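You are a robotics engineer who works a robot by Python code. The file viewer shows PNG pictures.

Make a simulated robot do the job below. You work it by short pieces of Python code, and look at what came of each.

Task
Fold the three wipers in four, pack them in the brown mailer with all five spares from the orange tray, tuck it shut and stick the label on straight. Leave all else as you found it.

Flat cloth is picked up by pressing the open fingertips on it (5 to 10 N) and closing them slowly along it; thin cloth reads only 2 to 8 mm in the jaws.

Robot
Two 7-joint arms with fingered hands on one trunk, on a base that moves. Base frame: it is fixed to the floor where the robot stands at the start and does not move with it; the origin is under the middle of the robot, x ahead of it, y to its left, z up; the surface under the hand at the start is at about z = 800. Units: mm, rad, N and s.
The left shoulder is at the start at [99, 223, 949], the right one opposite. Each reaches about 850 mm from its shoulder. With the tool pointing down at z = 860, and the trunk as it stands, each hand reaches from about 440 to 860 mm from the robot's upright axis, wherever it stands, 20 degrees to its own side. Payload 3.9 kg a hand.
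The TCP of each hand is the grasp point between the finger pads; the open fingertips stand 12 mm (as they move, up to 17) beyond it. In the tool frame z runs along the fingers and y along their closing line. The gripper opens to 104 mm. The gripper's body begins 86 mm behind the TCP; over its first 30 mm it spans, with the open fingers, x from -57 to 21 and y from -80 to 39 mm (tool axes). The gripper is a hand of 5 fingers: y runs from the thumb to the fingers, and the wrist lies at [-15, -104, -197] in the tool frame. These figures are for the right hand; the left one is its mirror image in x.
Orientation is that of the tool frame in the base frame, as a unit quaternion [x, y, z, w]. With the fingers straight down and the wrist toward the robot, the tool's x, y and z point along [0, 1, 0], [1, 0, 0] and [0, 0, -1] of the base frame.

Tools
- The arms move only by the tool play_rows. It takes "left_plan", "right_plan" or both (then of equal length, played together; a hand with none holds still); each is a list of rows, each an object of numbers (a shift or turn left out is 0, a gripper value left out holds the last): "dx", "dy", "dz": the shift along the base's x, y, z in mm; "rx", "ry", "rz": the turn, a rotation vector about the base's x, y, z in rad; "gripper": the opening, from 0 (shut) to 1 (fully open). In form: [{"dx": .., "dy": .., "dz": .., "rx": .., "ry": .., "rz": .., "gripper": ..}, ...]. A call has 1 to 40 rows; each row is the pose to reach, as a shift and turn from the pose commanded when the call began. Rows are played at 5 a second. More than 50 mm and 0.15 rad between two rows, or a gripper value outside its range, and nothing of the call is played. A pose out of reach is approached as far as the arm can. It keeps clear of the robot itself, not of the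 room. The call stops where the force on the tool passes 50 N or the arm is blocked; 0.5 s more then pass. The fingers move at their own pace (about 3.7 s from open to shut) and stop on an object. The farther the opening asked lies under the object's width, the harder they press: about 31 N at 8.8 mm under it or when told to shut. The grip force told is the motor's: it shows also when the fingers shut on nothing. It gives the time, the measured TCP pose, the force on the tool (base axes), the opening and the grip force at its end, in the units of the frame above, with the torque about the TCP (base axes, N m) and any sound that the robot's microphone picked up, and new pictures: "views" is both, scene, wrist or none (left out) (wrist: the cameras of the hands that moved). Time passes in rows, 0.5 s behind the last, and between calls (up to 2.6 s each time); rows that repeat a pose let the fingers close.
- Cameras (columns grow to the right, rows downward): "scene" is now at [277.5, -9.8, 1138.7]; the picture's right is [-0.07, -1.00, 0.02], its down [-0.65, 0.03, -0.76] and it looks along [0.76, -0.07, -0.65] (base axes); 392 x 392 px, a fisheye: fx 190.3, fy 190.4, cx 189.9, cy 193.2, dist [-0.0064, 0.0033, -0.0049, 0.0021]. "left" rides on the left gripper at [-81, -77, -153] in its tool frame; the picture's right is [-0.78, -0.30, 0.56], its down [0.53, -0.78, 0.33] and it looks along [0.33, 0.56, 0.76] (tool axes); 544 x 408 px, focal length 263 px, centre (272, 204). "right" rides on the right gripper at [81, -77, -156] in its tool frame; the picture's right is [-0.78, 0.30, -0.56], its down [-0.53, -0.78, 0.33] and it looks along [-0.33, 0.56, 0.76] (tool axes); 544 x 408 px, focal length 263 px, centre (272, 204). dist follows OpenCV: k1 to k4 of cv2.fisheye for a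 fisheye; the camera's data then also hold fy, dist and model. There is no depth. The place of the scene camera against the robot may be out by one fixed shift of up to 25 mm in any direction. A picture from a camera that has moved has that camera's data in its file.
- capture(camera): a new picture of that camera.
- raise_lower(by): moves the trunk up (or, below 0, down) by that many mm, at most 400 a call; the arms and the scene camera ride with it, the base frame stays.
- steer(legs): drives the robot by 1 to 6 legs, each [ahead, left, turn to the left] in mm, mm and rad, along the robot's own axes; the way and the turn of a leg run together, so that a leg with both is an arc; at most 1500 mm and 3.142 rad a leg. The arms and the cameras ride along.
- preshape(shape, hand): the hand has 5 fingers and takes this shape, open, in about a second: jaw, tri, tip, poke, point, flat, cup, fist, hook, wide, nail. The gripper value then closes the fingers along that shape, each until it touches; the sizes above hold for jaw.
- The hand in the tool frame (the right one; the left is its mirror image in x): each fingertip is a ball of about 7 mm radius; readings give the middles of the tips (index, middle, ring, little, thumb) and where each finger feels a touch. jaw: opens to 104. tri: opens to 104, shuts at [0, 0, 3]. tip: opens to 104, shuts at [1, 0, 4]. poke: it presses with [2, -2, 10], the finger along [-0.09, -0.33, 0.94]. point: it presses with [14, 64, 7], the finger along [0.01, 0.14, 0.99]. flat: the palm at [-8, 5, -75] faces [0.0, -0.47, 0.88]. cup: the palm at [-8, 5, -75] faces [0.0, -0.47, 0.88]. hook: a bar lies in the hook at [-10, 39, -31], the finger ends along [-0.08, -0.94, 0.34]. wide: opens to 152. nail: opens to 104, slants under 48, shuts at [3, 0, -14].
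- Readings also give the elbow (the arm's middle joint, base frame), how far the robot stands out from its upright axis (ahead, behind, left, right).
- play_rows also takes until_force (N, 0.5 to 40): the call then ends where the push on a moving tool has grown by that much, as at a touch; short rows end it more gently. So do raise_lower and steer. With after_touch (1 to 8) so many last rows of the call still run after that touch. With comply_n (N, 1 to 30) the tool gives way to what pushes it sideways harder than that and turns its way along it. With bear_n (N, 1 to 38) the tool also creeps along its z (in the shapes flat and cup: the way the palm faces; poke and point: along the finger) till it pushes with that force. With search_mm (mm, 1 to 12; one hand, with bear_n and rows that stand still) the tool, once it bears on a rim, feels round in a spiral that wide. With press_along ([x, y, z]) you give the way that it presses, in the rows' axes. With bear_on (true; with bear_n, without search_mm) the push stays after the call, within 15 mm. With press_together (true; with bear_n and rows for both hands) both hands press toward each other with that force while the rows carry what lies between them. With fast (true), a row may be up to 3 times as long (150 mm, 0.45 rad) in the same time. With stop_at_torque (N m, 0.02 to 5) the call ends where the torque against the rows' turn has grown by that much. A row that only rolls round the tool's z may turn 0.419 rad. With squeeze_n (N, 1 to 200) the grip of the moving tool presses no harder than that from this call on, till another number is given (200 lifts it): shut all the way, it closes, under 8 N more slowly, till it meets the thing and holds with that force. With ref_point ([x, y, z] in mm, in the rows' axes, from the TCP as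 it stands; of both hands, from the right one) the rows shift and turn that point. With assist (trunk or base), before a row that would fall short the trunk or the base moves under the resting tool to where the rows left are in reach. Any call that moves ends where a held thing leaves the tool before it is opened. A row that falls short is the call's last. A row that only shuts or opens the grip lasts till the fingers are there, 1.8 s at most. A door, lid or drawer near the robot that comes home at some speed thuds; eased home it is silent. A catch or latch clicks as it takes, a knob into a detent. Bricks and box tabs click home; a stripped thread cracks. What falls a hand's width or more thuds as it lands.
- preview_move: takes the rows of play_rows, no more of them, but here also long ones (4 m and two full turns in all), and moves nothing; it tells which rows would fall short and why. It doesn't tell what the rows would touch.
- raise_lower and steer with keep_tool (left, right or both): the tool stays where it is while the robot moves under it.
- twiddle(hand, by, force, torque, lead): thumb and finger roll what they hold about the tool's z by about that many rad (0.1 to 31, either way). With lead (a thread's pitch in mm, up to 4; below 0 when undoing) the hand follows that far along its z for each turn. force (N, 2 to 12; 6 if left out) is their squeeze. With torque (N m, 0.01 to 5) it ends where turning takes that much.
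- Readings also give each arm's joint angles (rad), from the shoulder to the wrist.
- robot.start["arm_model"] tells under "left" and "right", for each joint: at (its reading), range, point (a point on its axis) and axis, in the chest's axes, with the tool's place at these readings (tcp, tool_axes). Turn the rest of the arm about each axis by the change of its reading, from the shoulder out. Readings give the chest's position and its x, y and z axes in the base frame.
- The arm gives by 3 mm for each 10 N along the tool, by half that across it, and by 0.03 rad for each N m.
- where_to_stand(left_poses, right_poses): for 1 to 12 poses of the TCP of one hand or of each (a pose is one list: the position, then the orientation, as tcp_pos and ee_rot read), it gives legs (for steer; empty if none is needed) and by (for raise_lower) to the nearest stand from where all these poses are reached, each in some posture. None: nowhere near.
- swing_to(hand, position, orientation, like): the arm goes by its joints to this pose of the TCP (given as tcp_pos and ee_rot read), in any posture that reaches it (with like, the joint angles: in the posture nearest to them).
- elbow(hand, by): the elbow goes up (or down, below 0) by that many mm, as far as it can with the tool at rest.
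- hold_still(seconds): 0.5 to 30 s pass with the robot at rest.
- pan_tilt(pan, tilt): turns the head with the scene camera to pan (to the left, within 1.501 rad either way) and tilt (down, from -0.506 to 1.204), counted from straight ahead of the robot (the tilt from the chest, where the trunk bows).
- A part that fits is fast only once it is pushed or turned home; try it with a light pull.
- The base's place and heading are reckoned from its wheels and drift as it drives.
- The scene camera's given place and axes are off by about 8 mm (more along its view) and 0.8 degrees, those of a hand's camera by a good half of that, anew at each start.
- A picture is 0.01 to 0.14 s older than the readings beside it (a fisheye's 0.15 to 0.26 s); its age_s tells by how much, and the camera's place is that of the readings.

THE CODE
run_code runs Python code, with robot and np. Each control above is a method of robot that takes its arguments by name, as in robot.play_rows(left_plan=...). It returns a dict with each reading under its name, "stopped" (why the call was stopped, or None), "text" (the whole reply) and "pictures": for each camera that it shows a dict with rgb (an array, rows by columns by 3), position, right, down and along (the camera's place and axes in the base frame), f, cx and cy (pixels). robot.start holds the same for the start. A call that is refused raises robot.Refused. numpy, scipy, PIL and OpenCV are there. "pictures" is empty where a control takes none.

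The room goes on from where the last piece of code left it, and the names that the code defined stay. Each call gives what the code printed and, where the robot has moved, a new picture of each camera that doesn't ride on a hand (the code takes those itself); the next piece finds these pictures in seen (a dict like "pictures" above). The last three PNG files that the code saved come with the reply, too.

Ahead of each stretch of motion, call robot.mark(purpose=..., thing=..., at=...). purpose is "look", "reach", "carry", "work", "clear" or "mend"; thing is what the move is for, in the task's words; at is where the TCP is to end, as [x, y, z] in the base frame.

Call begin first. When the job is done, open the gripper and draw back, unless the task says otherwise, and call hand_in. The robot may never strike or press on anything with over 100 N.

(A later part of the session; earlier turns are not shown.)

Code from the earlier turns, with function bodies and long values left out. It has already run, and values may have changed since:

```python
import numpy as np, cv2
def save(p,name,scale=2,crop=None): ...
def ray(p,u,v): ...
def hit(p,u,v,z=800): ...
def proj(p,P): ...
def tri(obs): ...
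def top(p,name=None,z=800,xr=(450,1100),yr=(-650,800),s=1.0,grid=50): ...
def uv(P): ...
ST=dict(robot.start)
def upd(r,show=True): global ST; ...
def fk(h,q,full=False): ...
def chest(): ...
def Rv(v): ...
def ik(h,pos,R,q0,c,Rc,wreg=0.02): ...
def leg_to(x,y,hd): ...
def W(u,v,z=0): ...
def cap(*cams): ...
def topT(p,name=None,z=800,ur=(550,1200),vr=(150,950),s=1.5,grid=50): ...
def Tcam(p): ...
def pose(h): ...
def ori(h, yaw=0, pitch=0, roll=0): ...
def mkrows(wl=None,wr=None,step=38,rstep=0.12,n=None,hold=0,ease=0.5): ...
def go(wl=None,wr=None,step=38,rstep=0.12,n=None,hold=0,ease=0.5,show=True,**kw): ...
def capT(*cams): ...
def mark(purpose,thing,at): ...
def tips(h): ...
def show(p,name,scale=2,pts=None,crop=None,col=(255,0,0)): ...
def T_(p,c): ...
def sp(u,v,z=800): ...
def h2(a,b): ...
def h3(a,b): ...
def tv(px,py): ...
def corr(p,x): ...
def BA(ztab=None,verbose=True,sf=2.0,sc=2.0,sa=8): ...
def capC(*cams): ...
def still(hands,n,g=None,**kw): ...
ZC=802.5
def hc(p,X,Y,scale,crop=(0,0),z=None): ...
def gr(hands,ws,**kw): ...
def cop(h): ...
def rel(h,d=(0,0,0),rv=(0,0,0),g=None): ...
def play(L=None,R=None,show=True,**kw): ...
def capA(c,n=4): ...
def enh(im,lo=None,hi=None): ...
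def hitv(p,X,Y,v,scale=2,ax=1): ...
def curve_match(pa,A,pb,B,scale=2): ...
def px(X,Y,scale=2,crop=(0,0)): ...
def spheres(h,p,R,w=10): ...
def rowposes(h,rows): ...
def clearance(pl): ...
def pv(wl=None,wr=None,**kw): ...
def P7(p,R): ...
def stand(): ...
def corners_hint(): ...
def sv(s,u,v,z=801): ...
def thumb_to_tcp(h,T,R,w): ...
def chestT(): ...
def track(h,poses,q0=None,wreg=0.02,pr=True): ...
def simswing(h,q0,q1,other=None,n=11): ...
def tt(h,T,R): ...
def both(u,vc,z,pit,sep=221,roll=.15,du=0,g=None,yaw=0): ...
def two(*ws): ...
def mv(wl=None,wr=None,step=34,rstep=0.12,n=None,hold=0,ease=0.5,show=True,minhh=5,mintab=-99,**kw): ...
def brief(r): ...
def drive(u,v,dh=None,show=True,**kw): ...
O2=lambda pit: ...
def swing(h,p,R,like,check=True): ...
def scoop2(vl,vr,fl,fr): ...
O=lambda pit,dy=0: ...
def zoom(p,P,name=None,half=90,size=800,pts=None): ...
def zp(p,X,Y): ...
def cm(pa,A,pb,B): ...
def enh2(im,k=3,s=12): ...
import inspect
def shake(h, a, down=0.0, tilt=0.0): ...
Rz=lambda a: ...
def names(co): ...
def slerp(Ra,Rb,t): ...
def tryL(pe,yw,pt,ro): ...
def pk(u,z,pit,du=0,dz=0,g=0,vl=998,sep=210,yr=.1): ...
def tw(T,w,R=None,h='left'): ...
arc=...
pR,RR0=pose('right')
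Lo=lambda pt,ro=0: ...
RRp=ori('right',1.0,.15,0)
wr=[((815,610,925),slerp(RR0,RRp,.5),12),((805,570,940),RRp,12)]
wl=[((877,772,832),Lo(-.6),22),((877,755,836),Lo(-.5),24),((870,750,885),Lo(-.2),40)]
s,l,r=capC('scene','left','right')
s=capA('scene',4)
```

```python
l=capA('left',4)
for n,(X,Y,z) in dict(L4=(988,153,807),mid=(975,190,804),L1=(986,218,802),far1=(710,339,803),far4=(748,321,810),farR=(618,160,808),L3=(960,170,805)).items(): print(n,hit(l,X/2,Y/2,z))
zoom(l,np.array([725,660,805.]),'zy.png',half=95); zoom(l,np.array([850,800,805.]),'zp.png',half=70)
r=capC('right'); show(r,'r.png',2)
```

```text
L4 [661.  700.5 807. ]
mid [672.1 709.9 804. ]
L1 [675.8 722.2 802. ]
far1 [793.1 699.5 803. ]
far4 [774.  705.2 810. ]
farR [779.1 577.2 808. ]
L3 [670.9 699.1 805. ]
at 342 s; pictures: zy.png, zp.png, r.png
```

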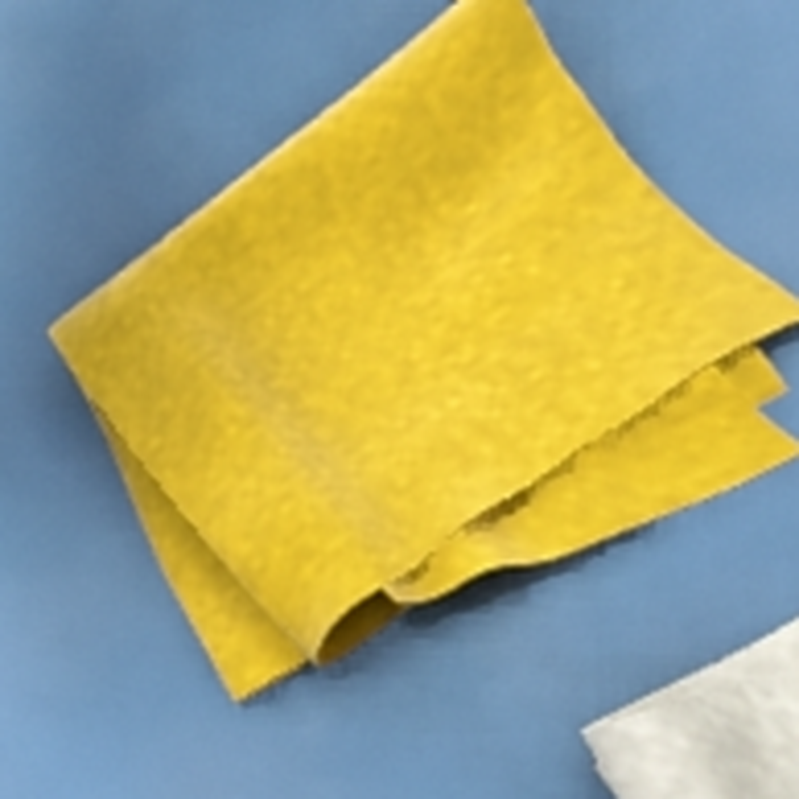

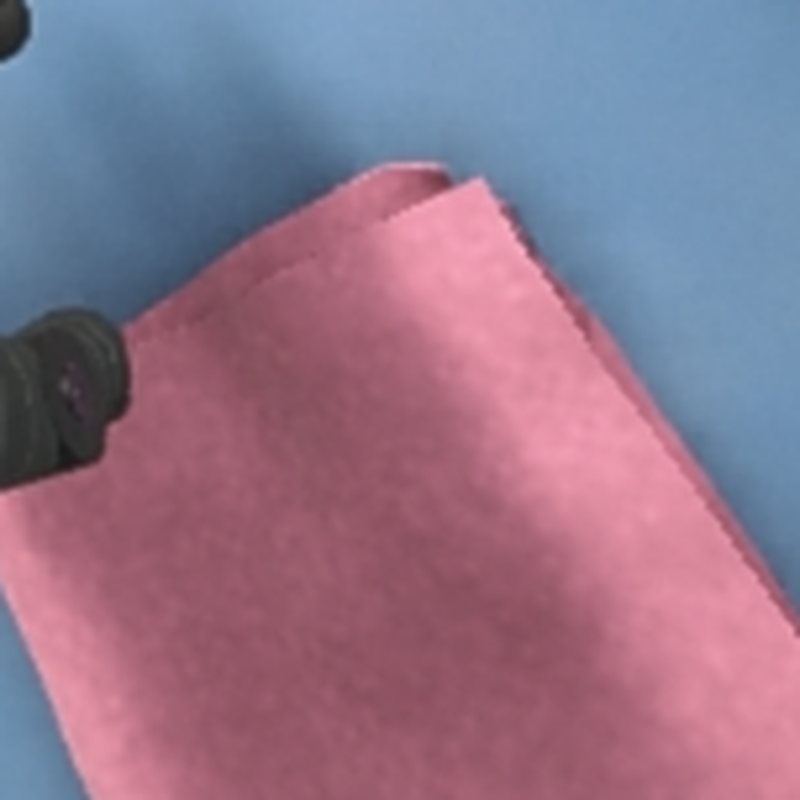

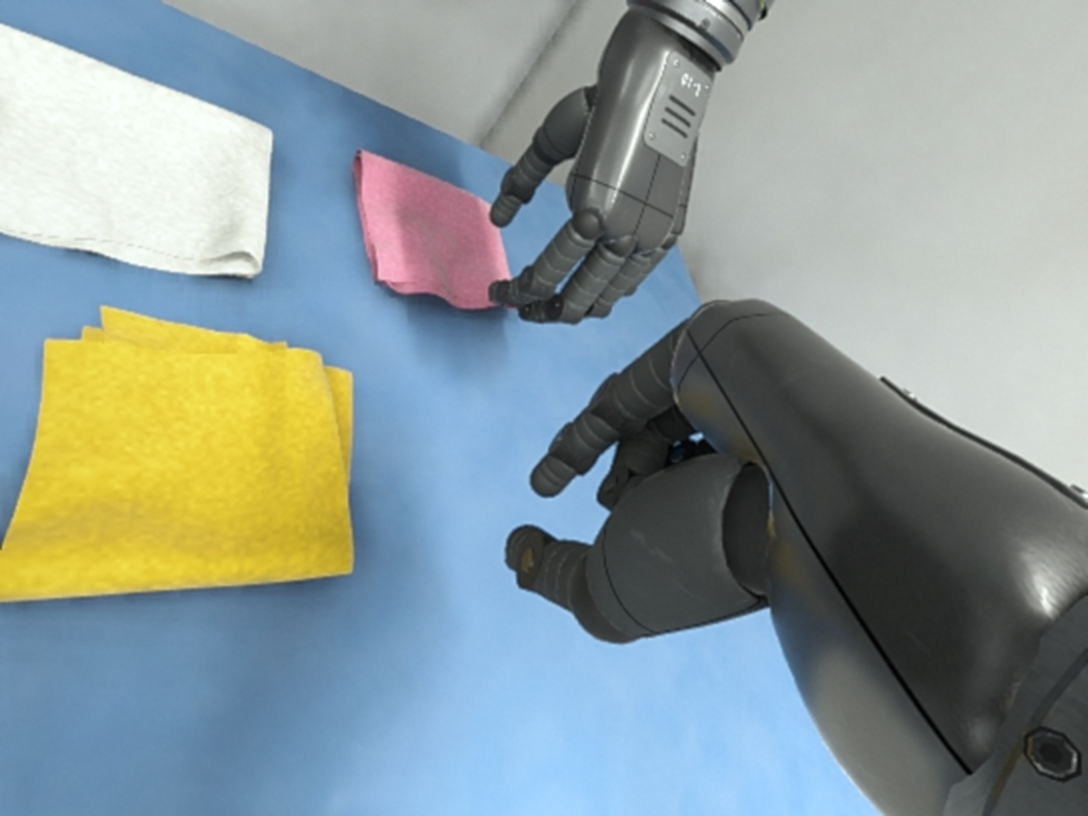

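```python
r=capC('right')
print('white far',hit(r,272/2,135/2,808),hit(r,262/2,272/2,808),hit(r,252/2,278/2,802))
print('yellow near',hit(r,45/2,340/2,807),hit(r,30/2,470/2,807),hit(r,0,550/2,807),'far',hit(r,353/2,373/2,803),hit(r,353/2,572/2,808))
PL=ori('left',1.49+.04,0,0); PR=ori('right',1.49+.03,0,0)
mark('reach','yellow and white wipers',(804,642,835))
r_=robot.preshape(shape='jaw',hand='right'); upd(r_,False)
wl=[((815,795,880),PL,60),((773,815,835),PL,60)]
wr=[((805,615,895),ori('right',1.35,.05,0),66),((804,642,835),PR,60)]
pv(wl,wr)
r_=mv(wl,wr,step=20)
print(tips('left'),tips('right'))
s,l,r=capC('scene','left','right')
show(r,'r.png',2); show(l,'l.png',2)
```

```text
white far [758.6 876.4 808. ] [749.1 756.5 808. ] [745.  755.5 802. ]
yellow near [662.  694.4 807. ] [663.2 634.1 807. ] [658.3 602.9 807. ] far [798.7 697.8 803. ] [785.3 578.5 808. ]
6 rows: every row is in reach || hand-hand (54, 5, 10, 9)  table (np.float64(22.8), 5, 'right', 16)
8 rows hand-hand (54, 7, 10, 9)  table (np.float64(22.8), 7, 'right', 16)
t=345.2 stopped=None
 L uvz[772.4 815.7 835. ] z^[0.0, -0.01, -1.0] y^[0.04, -1.0, 0.01] F[ 0.1  0.1 -0.1] w=59.5 g=0.1 q=[1.5, 0.6, -1.3, 1.8, -1.6, 1.1, 2.8]
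 R uvz[803.5 642.5 835.6] z^[-0.0, -0.0, -1.0] y^[0.05, 1.0, -0.0] F[ 0.  -0.1 -0.1] w=60.4 g=0.0 q=[1.2, 0.9, -0.9, 1.8, 1.7, -1.4, -0.7]
[[768.4 779.1 831.6]
 [785.  779.4 830.8]
 [801.9 780.  835.3]
 [816.  778.8 847.2]
 [771.4 853.7 831.5]] [[800.3 680.  832.1]
 [816.2 679.7 831.5]
 [833.  679.2 836.3]
 [847.7 678.4 847.2]
 [801.9 604.2 832.2]]
at 345 s; pictures: scene, r.png, l.png
```

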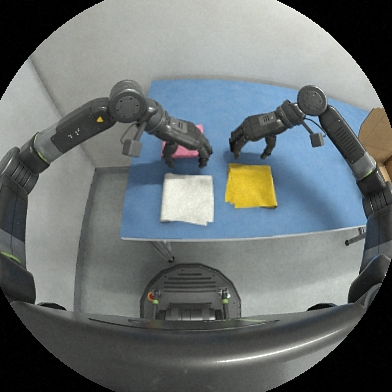

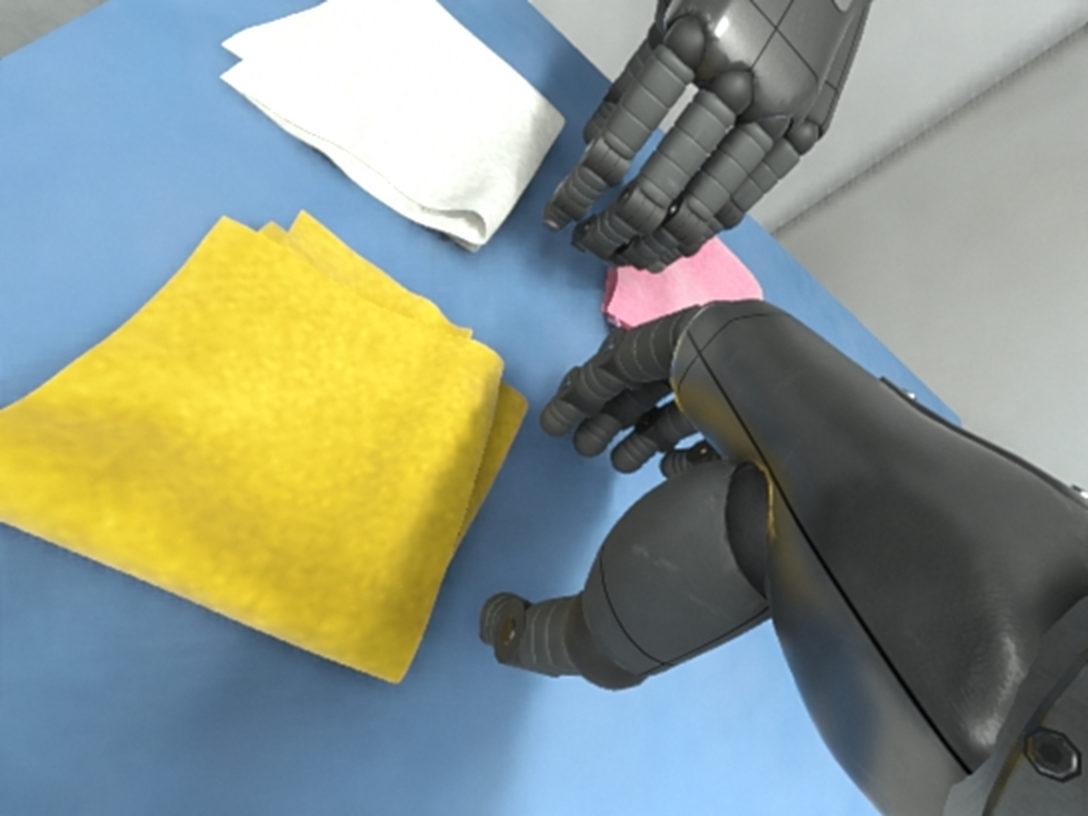

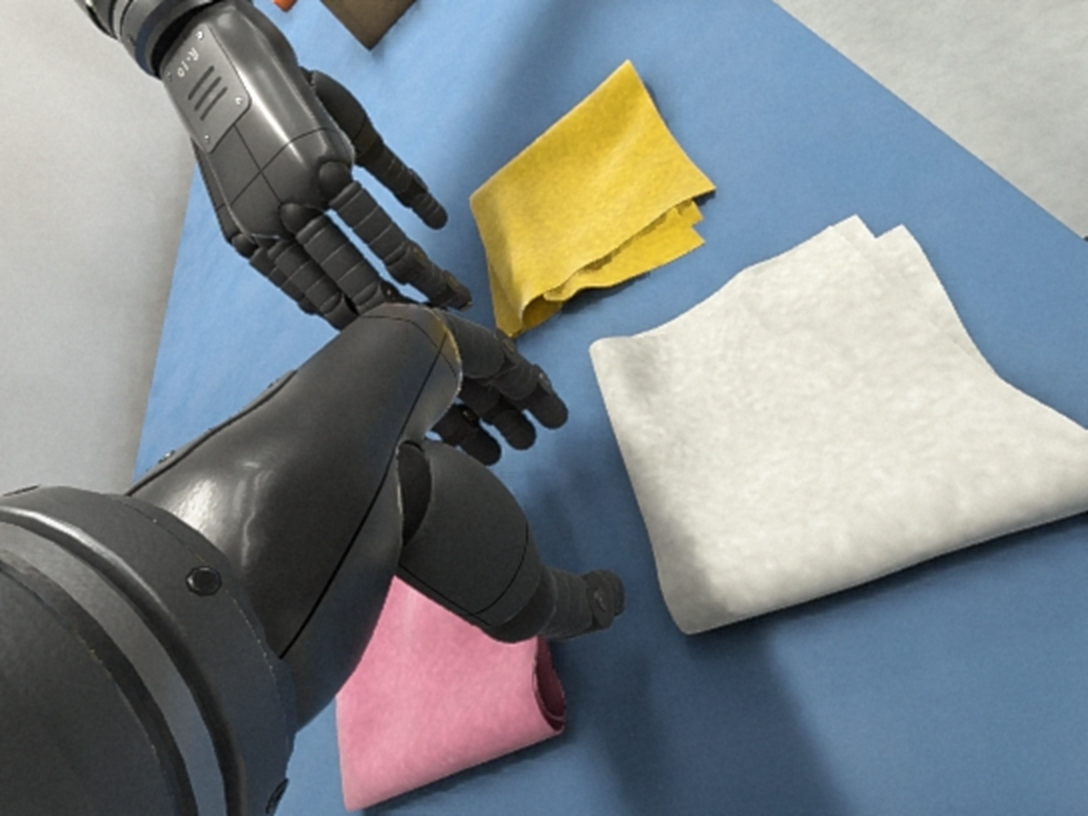

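```python
def t2(a,b): 
    o=tri([(l,a[0]/2,a[1]/2),(r,b[0]/2,b[1]/2)]); return o[0].round(1),round(o[1][0],1)
print('w farR',t2((590,348),(483,243)),'w farL',t2((685,632),(565,120)))
print('w nearR',t2((856,215),(220,77)),t2((902,225),(222,44)))
print('y farL',t2((510,337),(527,402)),'y farR',t2((470,198),(398,683)),'y nearL',t2((715,188),(223,215)),t2((705,243),(303,209)))
print('y nearR',hit(l,628/2,60/2,810),'w near mid',hit(l,1000/2,378/2,806),hit(l,1087/2,432/2,810))
```

```text
w farR (array([744.5, 749.2, 817.6]), 1.4) w farL (array([754.1, 873.9, 815.2]), 2.5)
w nearR (array([626.4, 755. , 801.2]), 1.2) (array([618.1, 770.6, 801.5]), 1.3)
y farL (array([793.1, 697.3, 802.9]), 4.3) y farR (array([783.4, 577.6, 810.6]), 1.0) y nearL (array([660.5, 698.2, 802.7]), 1.0) (array([678.1, 722. , 801.2]), 1.3)
y nearR [655.7 577.3 810. ] w near mid [629.5 839.1 806. ] [624.6 863.7 810. ]
at 345 s; pictures: none, as the robot has not moved
```

```python
wl=[((772,815,818),PL,60),((769,815,813.3),PL,60),((750,815,813.3),PL,60),((690.5,815,813.3),PL,60)]
wr=[((806,641,818),PR,60),((803,641,813.6),PR,60),((780,640,813.6),PR,60),((682.5,638,813.6),PR,60)]
pv(wl,wr)
mark('carry','yellow and white wipers',wr[-1][0])
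r_=mv(wl,wr,step=11)
s,l,r=capC('scene','left','right'); s=capA('scene',4)
top(s,'t.png',ZC,(500,800),(540,920),2.6,50);show(r,'r.png',2); show(l,'l.png',2)
```

```text
5 rows: every row is in reach || hand-hand (56, 0, 10, 9)  table (np.float64(1.1), 4, 'left', 16)
15 rows hand-hand (55, 0, 10, 9)  table (np.float64(1.1), 14, 'left', 16)
t=348.6 stopped=None
 L uvz[691.3 815.2 813. ] z^[-0.0, 0.0, -1.0] y^[0.04, -1.0, -0.0] F[ 0.3 -0.2  0.4] w=59.7 g=0.0 q=[1.2, 0.6, -1.1, 2.1, -1.8, 1.3, 3.0]
 R uvz[682.9 638.1 813.5] z^[0.0, 0.0, -1.0] y^[0.05, 1.0, 0.0] F[ 0.4 -0.3  0.3] w=60.4 g=0.0 q=[1.0, 1.2, -0.9, 2.2, 1.7, -1.2, -0.6]
at 349 s; pictures: scene, t.png, r.png, l.png
```

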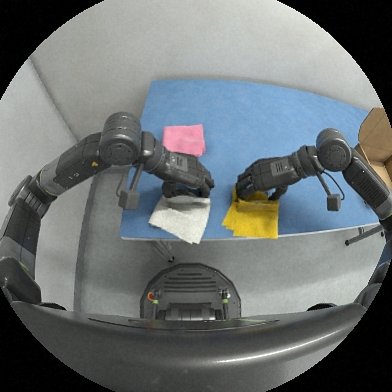

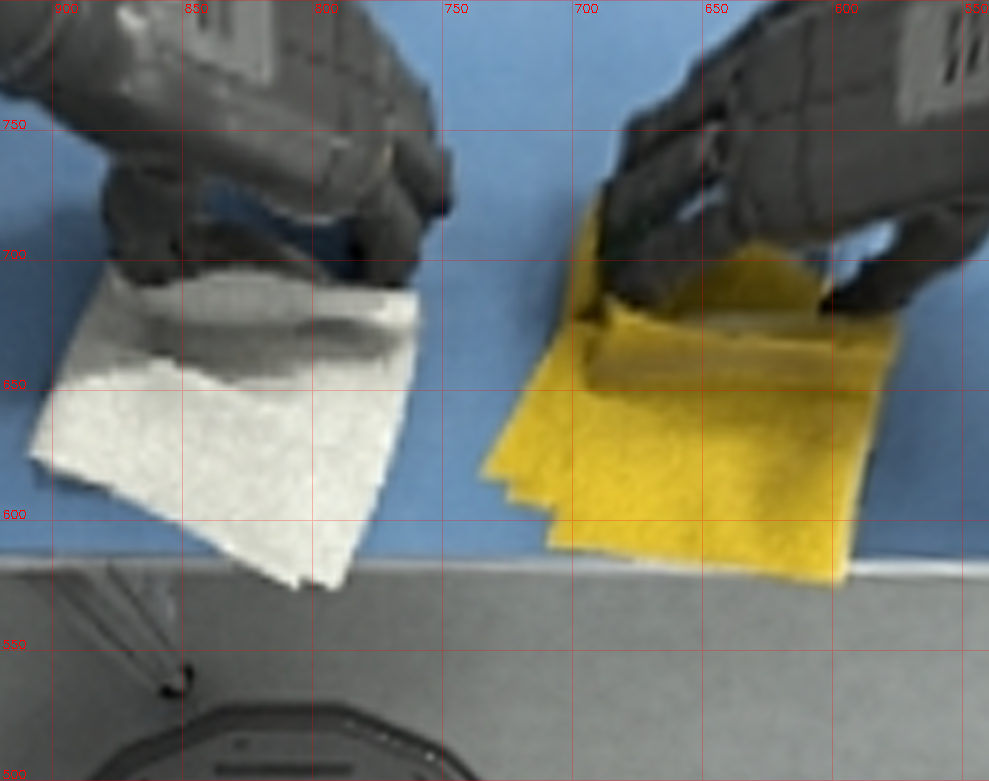

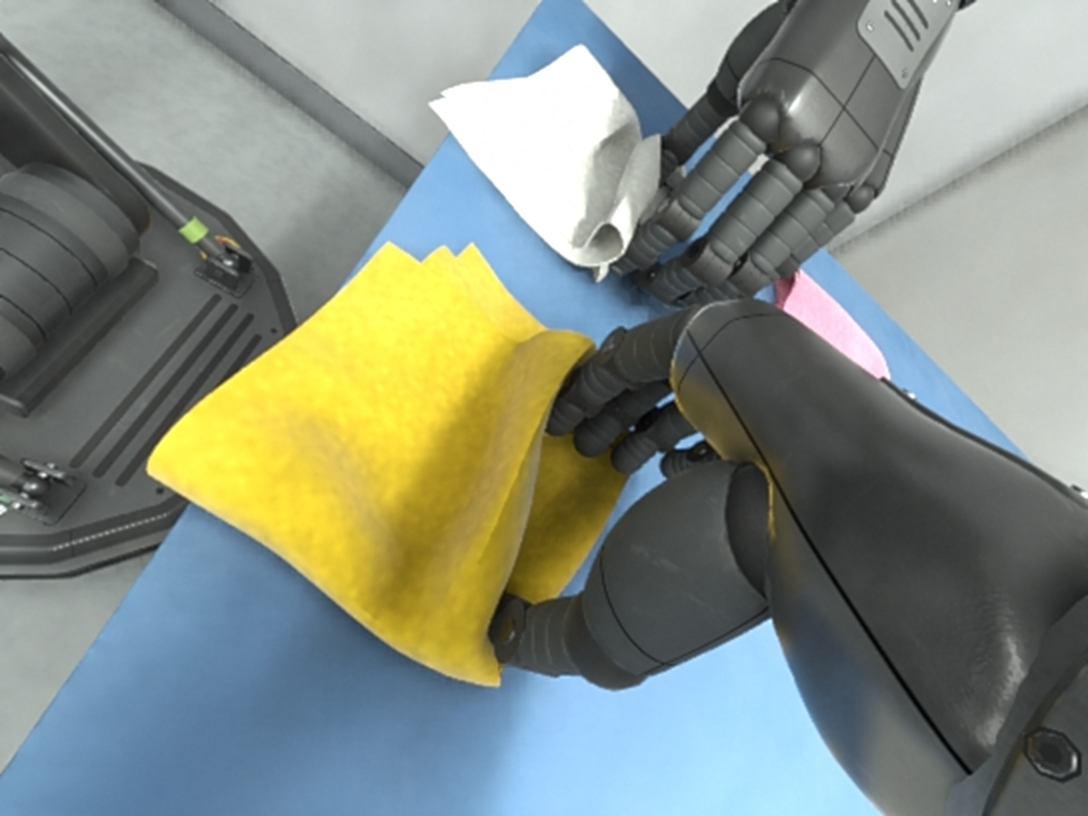

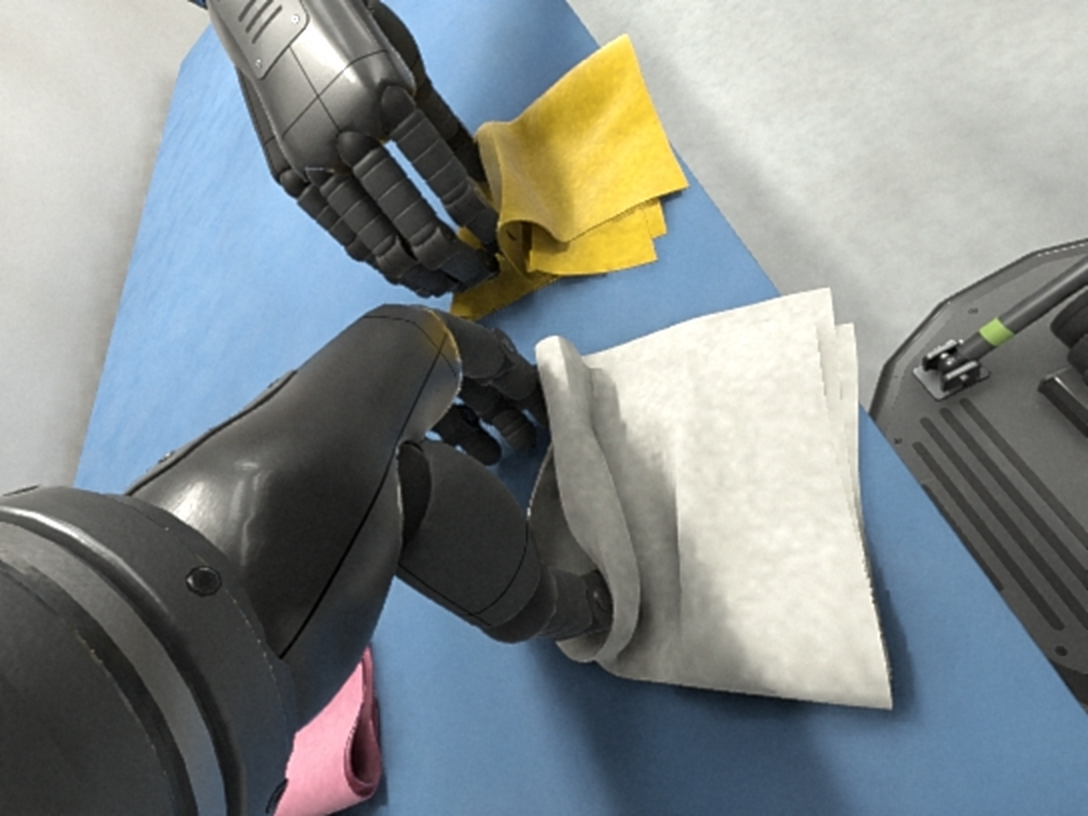

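```python
wl=[((697,815,816),PL,60),((730,815,819),PL,60),((755,815,835),PL,60),((760,818,865),PL,60)]
wr=[((688,638,818),PR,60),((720,638,821),PR,60),((748,636,835),PR,60),((755,630,865),PR,60)]
mark('mend','yellow and white wipers',wr[-1][0])
r_=mv(wl,wr,step=13)
s,l,r=capC('scene','left','right'); s=capA('scene',4)
top(s,'t.png',ZC,(500,800),(540,920),2.6,50);show(r,'r.png',2); show(l,'l.png',2)
```

```text
9 rows hand-hand (57, 0, 9, 9)  table (np.float64(3.9), 0, 'left', 16)
t=351.5 stopped=None
 L uvz[759.5 817.5 865.4] z^[-0.0, 0.0, -1.0] y^[0.04, -1.0, -0.0] F[-0.   0.1 -0.1] w=59.7 g=0.0 q=[1.3, 0.5, -1.0, 1.9, -1.7, 1.4, 2.9]
 R uvz[755.  630.6 865.1] z^[0.0, 0.0, -1.0] y^[0.05, 1.0, 0.0] F[ 0.  -0.3 -0.1] w=60.4 g=0.2 q=[1.2, 1.0, -0.9, 2.0, 1.8, -1.4, -0.7]
at 351 s; pictures: scene, t.png, r.png, l.png
```

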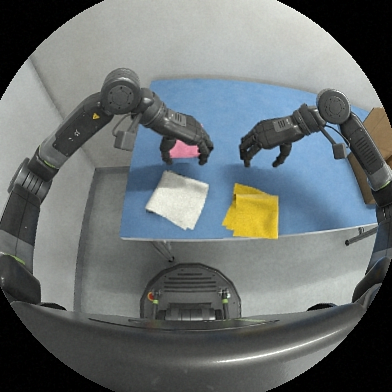

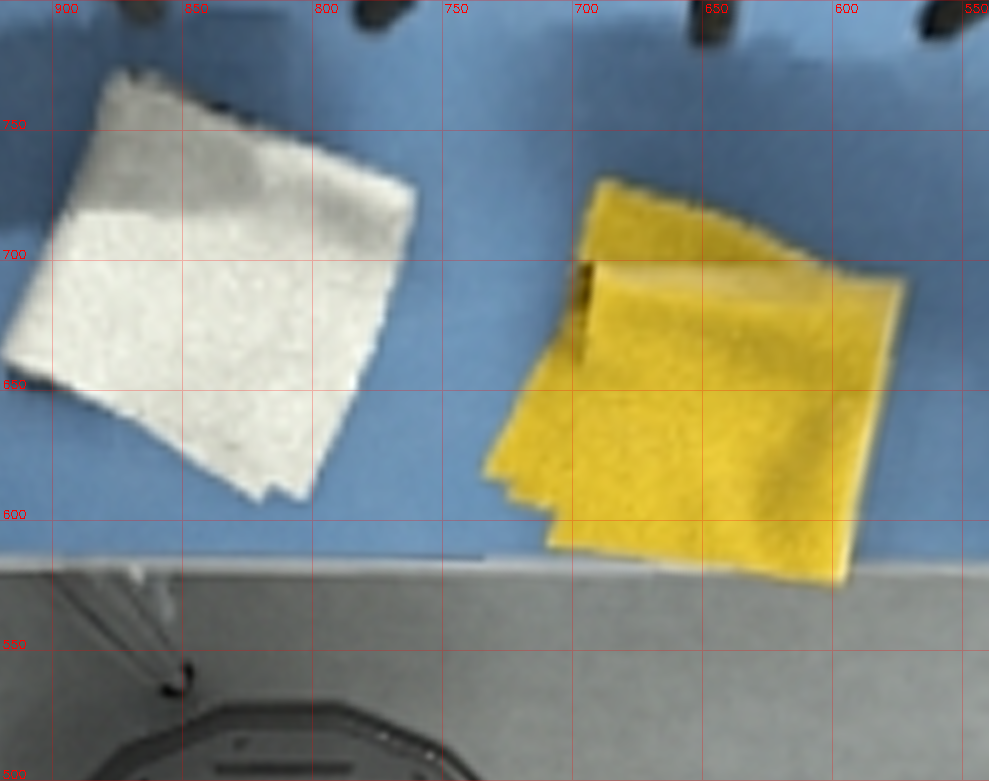

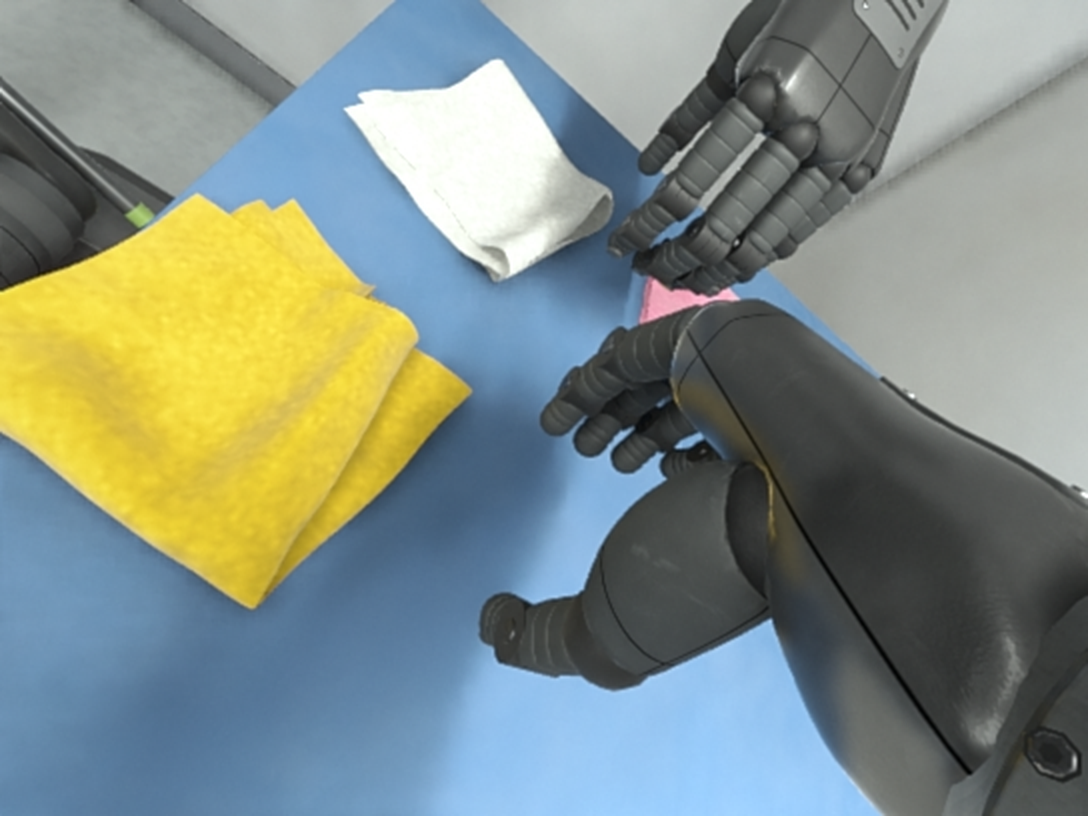

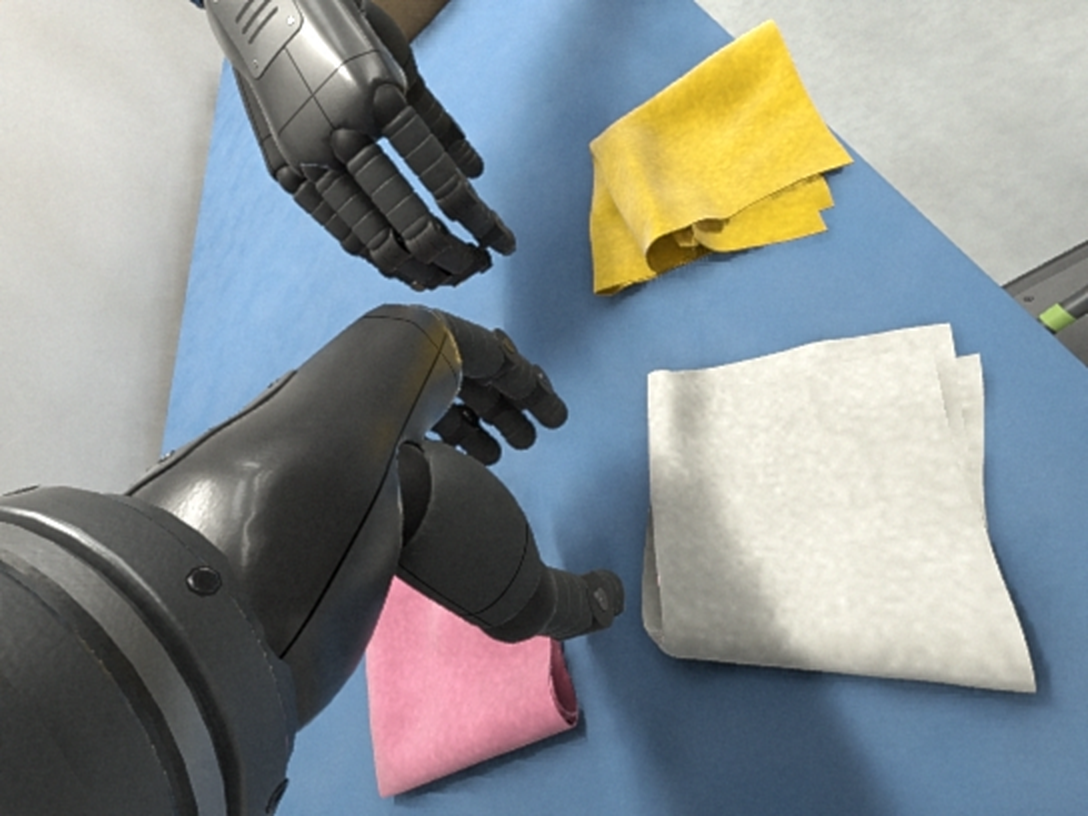

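```python
Rd=ori('right',1.45,-.2,0)
def tipT(h,Tt,R,w,k=1):
    # TCP so that finger k (0 index,1 middle) sits at Tt; tool-frame tips of the jaw at opening w
    sx=1 if h=='right' else -1
    loc={0:(6,7+w/2,3.7),1:(-11,7+w/2,4.2),4:(0,-8-w/2,3.3)}[k]
    return np.array(Tt,float)-R@np.array([loc[0]*sx,loc[1],loc[2]])
p0=tipT('right',(622,684,816),Rd,40,0); print(p0)
wr=[((690,650,858),Rd,45),(p0+[0,0,18],Rd,40),(p0,Rd,40)]
pv(None,wr)
mark('mend','yellow wiper top layer',p0)
r_=mv(None,wr,step=22)
print(tips('right'))
rows=[rel('right',(0,0,-2))]*4+[rel('right',(17*t,7*t,-2),(0,0,-.12*t)) for t in (.25,.5,.75,1)]
r_=play(None,rows,bear_n=2.5)
s,l,r=capC('scene','left','right'); s=capA('scene',4)
top(s,'t.png',ZC,(500,800),(540,920),2.6,50);show(r,'r.png',2); show(l,'l.png',2)
```

```text
[624.9 657.7 825. ]
5 rows: every row is in reach || hand-hand (61, 1, 9, 11)  table (np.float64(8.0), 4, 'right', 12)
8 rows hand-hand (61, 2, 9, 11)  table (np.float64(8.0), 7, 'right', 12)
t=353.4 stopped=None
 L uvz[759.5 817.5 865.3] z^[-0.0, 0.0, -1.0] y^[0.04, -1.0, -0.0] F[-0.1  0.1 -0.2] w=59.7 g=0.0 q=[1.3, 0.5, -1.0, 1.9, -1.7, 1.4, 2.9]
 R uvz[624.3 657.8 825. ] z^[-0.03, -0.2, -0.98] y^[0.12, 0.97, -0.2] F[-0.8 -0.4 -0.1] w=38.4 g=0.0 q=[1.2, 1.1, -1.0, 2.5, 1.5, -1.4, -0.1]
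[[621.4 683.8 815.9]
 [638.3 681.9 815.8]
 [654.8 681.9 819.4]
 [669.2 684.3 830. ]
 [621.7 629.6 827.6]]
t=355.6 stopped=None
 L uvz[759.3 817.6 865.4] z^[-0.0, 0.0, -1.0] y^[0.04, -1.0, -0.0] F[ 0.1  0.1 -0.4] w=59.7 g=0.0 q=[1.3, 0.5, -1.0, 1.9, -1.7, 1.4, 2.9]
 R uvz[640.9 663.8 819. ] z^[-0.05, -0.19, -0.98] y^[0.23, 0.95, -0.2] F[-2.5 -1.2  4.1] w=39.1 g=0.1 q=[1.1, 1.0, -1.0, 2.4, 1.4, -1.4, -0.0]
at 356 s; pictures: scene, t.png, r.png, l.png
```

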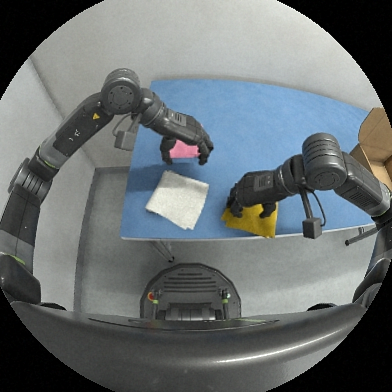

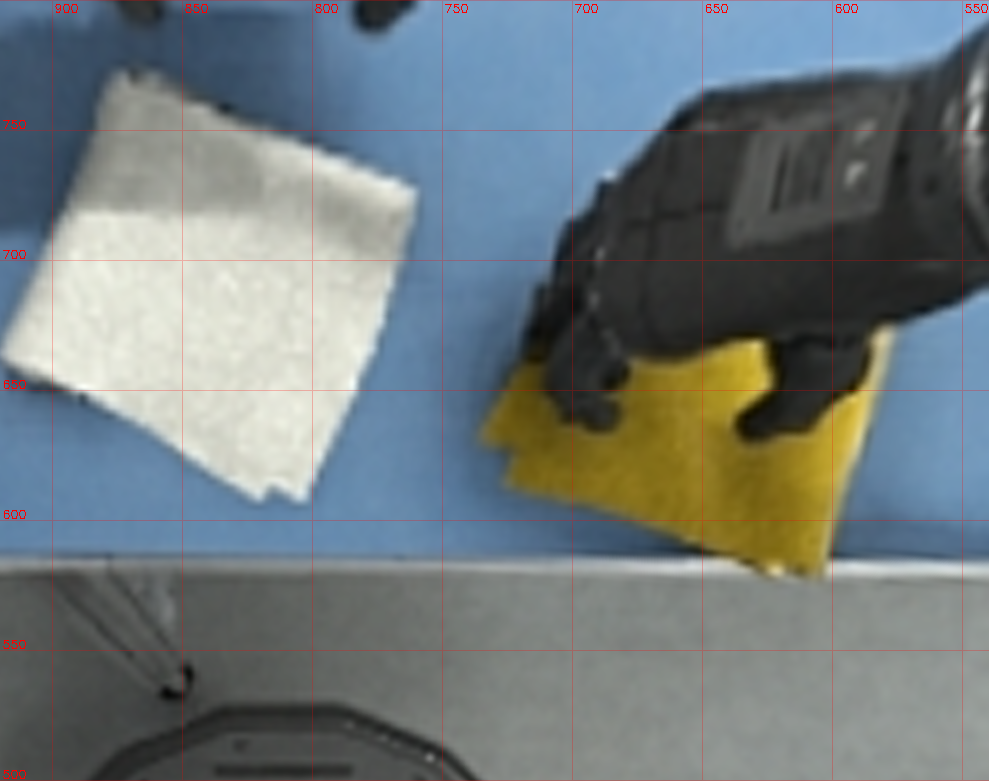

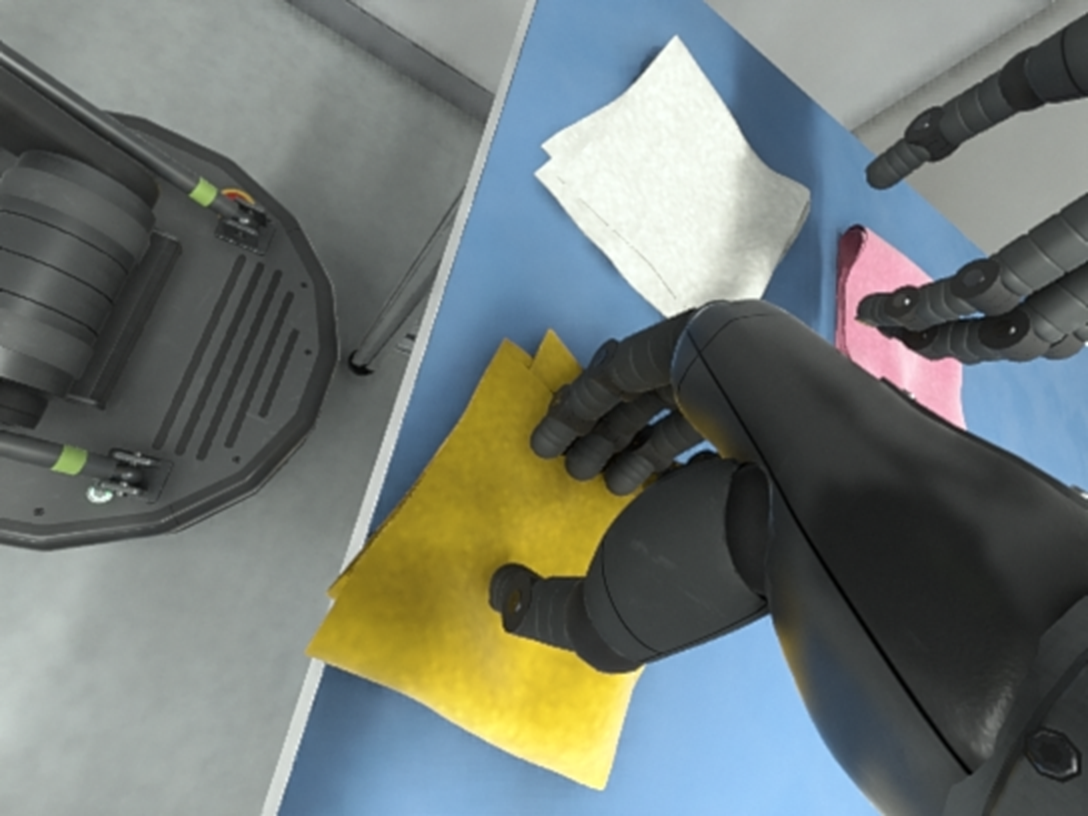

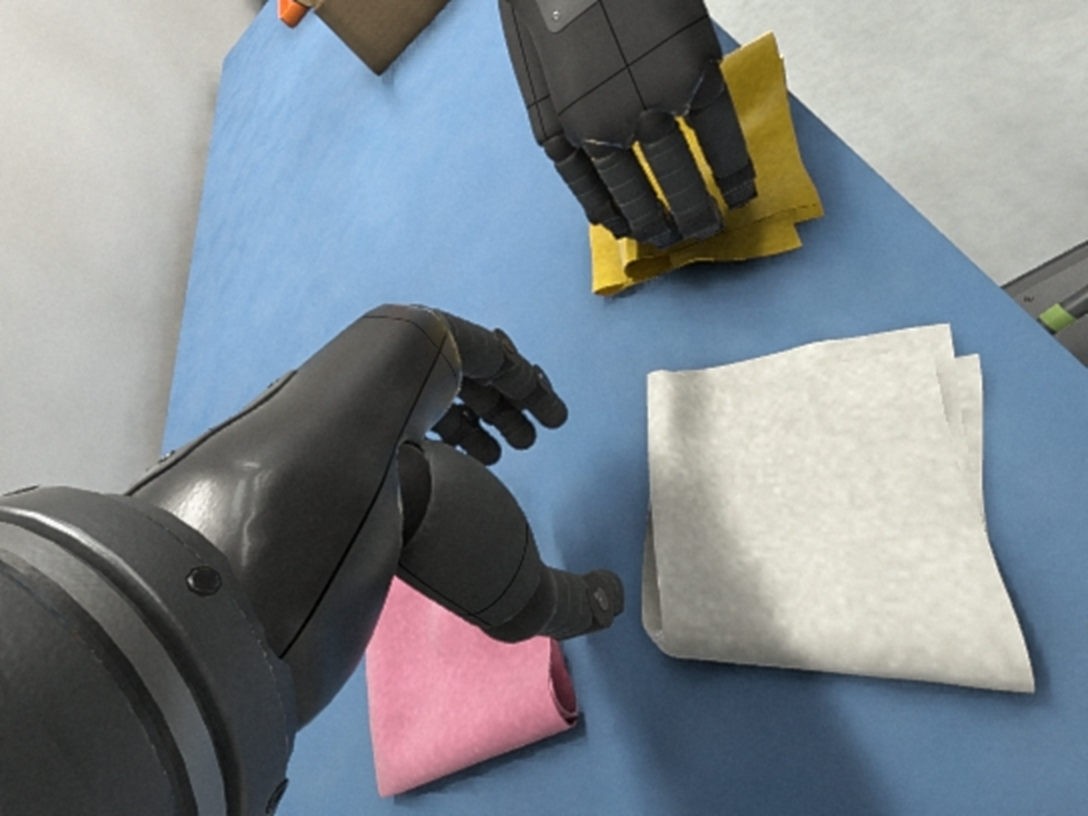

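```python
print('w nearL',t2((1034,691),(676,36)),'w farL',t2((665,655),(810,190)))
print('p nearL',t2((577,724),(860,226)), 'p farL',hit(l,385/2,797/2,806), 'p mid',hit(l,480/2,757/2,805))
print('w mid',[hit(l,850/2,675/2,zz) for zz in (805,810)])
print(ST.keys())
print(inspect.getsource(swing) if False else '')
cT=chestT(); print(cT)
```

```text
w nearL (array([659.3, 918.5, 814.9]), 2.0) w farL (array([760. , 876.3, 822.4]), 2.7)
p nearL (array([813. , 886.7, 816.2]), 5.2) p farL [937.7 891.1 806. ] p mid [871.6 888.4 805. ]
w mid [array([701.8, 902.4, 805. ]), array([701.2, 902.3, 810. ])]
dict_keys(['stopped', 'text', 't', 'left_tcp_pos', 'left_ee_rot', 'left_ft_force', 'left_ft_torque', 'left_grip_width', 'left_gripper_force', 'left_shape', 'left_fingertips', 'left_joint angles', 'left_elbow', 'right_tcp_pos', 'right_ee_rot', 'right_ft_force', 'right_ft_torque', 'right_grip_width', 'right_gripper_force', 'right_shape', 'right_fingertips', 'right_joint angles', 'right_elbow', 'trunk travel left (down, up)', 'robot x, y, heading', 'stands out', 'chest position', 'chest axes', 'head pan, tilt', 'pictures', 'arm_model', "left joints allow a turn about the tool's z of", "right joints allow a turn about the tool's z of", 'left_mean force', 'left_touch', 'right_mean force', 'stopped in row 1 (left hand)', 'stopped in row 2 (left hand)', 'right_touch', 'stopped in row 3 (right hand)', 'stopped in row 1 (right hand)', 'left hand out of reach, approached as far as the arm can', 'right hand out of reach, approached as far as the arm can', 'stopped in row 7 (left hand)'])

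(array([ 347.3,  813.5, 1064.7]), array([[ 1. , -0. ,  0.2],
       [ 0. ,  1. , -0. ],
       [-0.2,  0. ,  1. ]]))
at 356 s; pictures: none, as the robot has not moved
```

```python
cC,RC=chestT()
q0=np.array(ST['left_joint angles'])
LP=ori('left',np.pi/2,.15,0); pt_=np.array([877,915,905.])
o=ik('left',pt_,LP,np.array([1.3,0.9,-1.2,1.6,1.6,-1.2,-0.4]),cC,RC); print(o)
q1=np.array(o[0] if isinstance(o,tuple) else o)
simswing('left',q0,q1,other=None)
```

```text
(array([ 1.5,  0.6, -1.1,  1.4,  1.9, -1.4, -0.9]), np.float64(0.002505083666213349), np.float64(0.00013199659344527074), array([1.5, 1. , 1.5, 1.1, 1. , 0.7, 2.1]))
0.0 [757. 817. 867.] low 855 umin 640 
0.1 [741. 766. 919.] low 896 umin 652 
0.2 [753. 733. 992.] low 960 umin 667 
0.3 [ 801.  726. 1064.] low 1013 umin 687 
0.4 [ 876.  747. 1110.] low 1015 umin 715 
0.5 [ 956.  788. 1111.] low 1017 umin 753 
0.6 [1014.  834. 1069.] low 1019 umin 787 
0.7 [1030.  873. 1003.] low 971 umin 804 
0.8 [1003.  897.  942.] low 917 umin 797 
0.9 [946. 908. 906.] low 888 umin 777 
1.0 [877. 915. 905.] low 888 umin 764
at 356 s; pictures: none, as the robot has not moved
```

```python
mark('reach','pink wiper',pt_)
r_=swing('left',pt_,LP,list(q1))
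def foldpinch(h,P,n,outside,d=30,gap=14,zs=807.5,zh=812.0,ws=None):
    """poses for pinching a folded square's outer fold. outside: 'fingers' or 'thumb' stands on the bench outside the fold"""
    P=np.array([P[0],P[1],0.]); n=np.array([n[0],n[1],0.]); n/=np.linalg.norm(n)
    y=n if outside=='fingers' else -n
    hd=np.arctan2(y[1],y[0]); yaw=hd if h=='right' else -hd
    hold=P-d*n+[0,0,zh]; out=[]
    for w in ws:
        dist=max(w,3)+15; pit=np.arcsin((zh-zs)/dist)*(1 if outside=='thumb' else -1)
        R=ori(h,yaw,pit,0)
        off=R@np.array([0,(-8-max(w,3)/2) if outside=='fingers' else (7+max(w,3)/2),3.5 if outside=='fingers' else 4.2])
        out.append((hold-off,R,w))
    return out
FW=foldpinch('right',(709,898.5),(.384,.923),'fingers',ws=[30,25,20,15,10,5,0])
print([f[0].round(1) for f in FW])
pR,RR0=pose('right')
wr=[(pR+[0,0,25],RR0,38),((680,790,875),slerp(RR0,FW[0][1],.6),32),(FW[0][0]+[0,0,32],FW[0][1],30),(FW[0][0]+[0,0,14],FW[0][1],30)]
pv(None,wr)
mark('reach','white wiper',FW[0][0])
r_=mv(None,wr,step=28)
print(tips('right'))
s,l,r=capC('scene','left','right')
show(r,'r.png',2); show(l,'l.png',2)
```

```text
swing low 855 hh 45 [ 1.5  0.6 -1.1  1.4  1.9 -1.4 -0.9]
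t=361.1 stopped=None
 L uvz[877.3 914.9 904.9] z^[-0.0, -0.15, -0.99] y^[-0.0, -0.99, 0.15] F[ 0.1 -0.1  0. ] w=59.7 g=0.1 q=[1.4, 0.6, -1.0, 1.4, 1.9, -1.4, -0.9]
 R uvz[642.  664.5 819.3] z^[-0.05, -0.19, -0.98] y^[0.24, 0.95, -0.19] F[-0.7 -0.4  4.1] w=39.4 g=0.0 q=[1.1, 1.0, -1.0, 2.4, 1.4, -1.4, -0.0]
[array([706.4, 892.3, 813.2]), array([705.5, 890. , 813.2]), array([704.5, 887.7, 813.2]), array([703.6, 885.4, 813.1]), array([702.6, 883.2, 813.1]), array([701.7, 881. , 813. ]), array([701.3, 880.1, 813. ])]
10 rows: every row is in reach || hand-hand (96, 9, 12, 8)  table (np.float64(13.3), 9, 'right', 12)
12 rows hand-hand (96, 11, 12, 8)  table (np.float64(13.3), 11, 'right', 12)
t=364.7 stopped=None
 L uvz[877.5 916.  904.6] z^[-0.0, -0.15, -0.99] y^[0.0, -0.99, 0.15] F[ 0.1  0.1 -0.5] w=59.7 g=0.0 q=[1.4, 0.6, -1.0, 1.4, 1.9, -1.4, -0.8]
 R uvz[705.6 891.5 826.2] z^[-0.04, -0.1, -0.99] y^[0.38, 0.92, -0.11] F[-0.4 -0.5  0. ] w=29.6 g=0.1 q=[1.3, 0.3, -1.2, 2.0, 1.1, -1.4, 0.4]
[[707.8 913.3 819.8]
 [723.6 906.1 819.5]
 [739.3 901.9 823.9]
 [754.5 899.1 835.7]
 [697.4 869.7 825.2]]
at 365 s; pictures: scene, r.png, l.png
```

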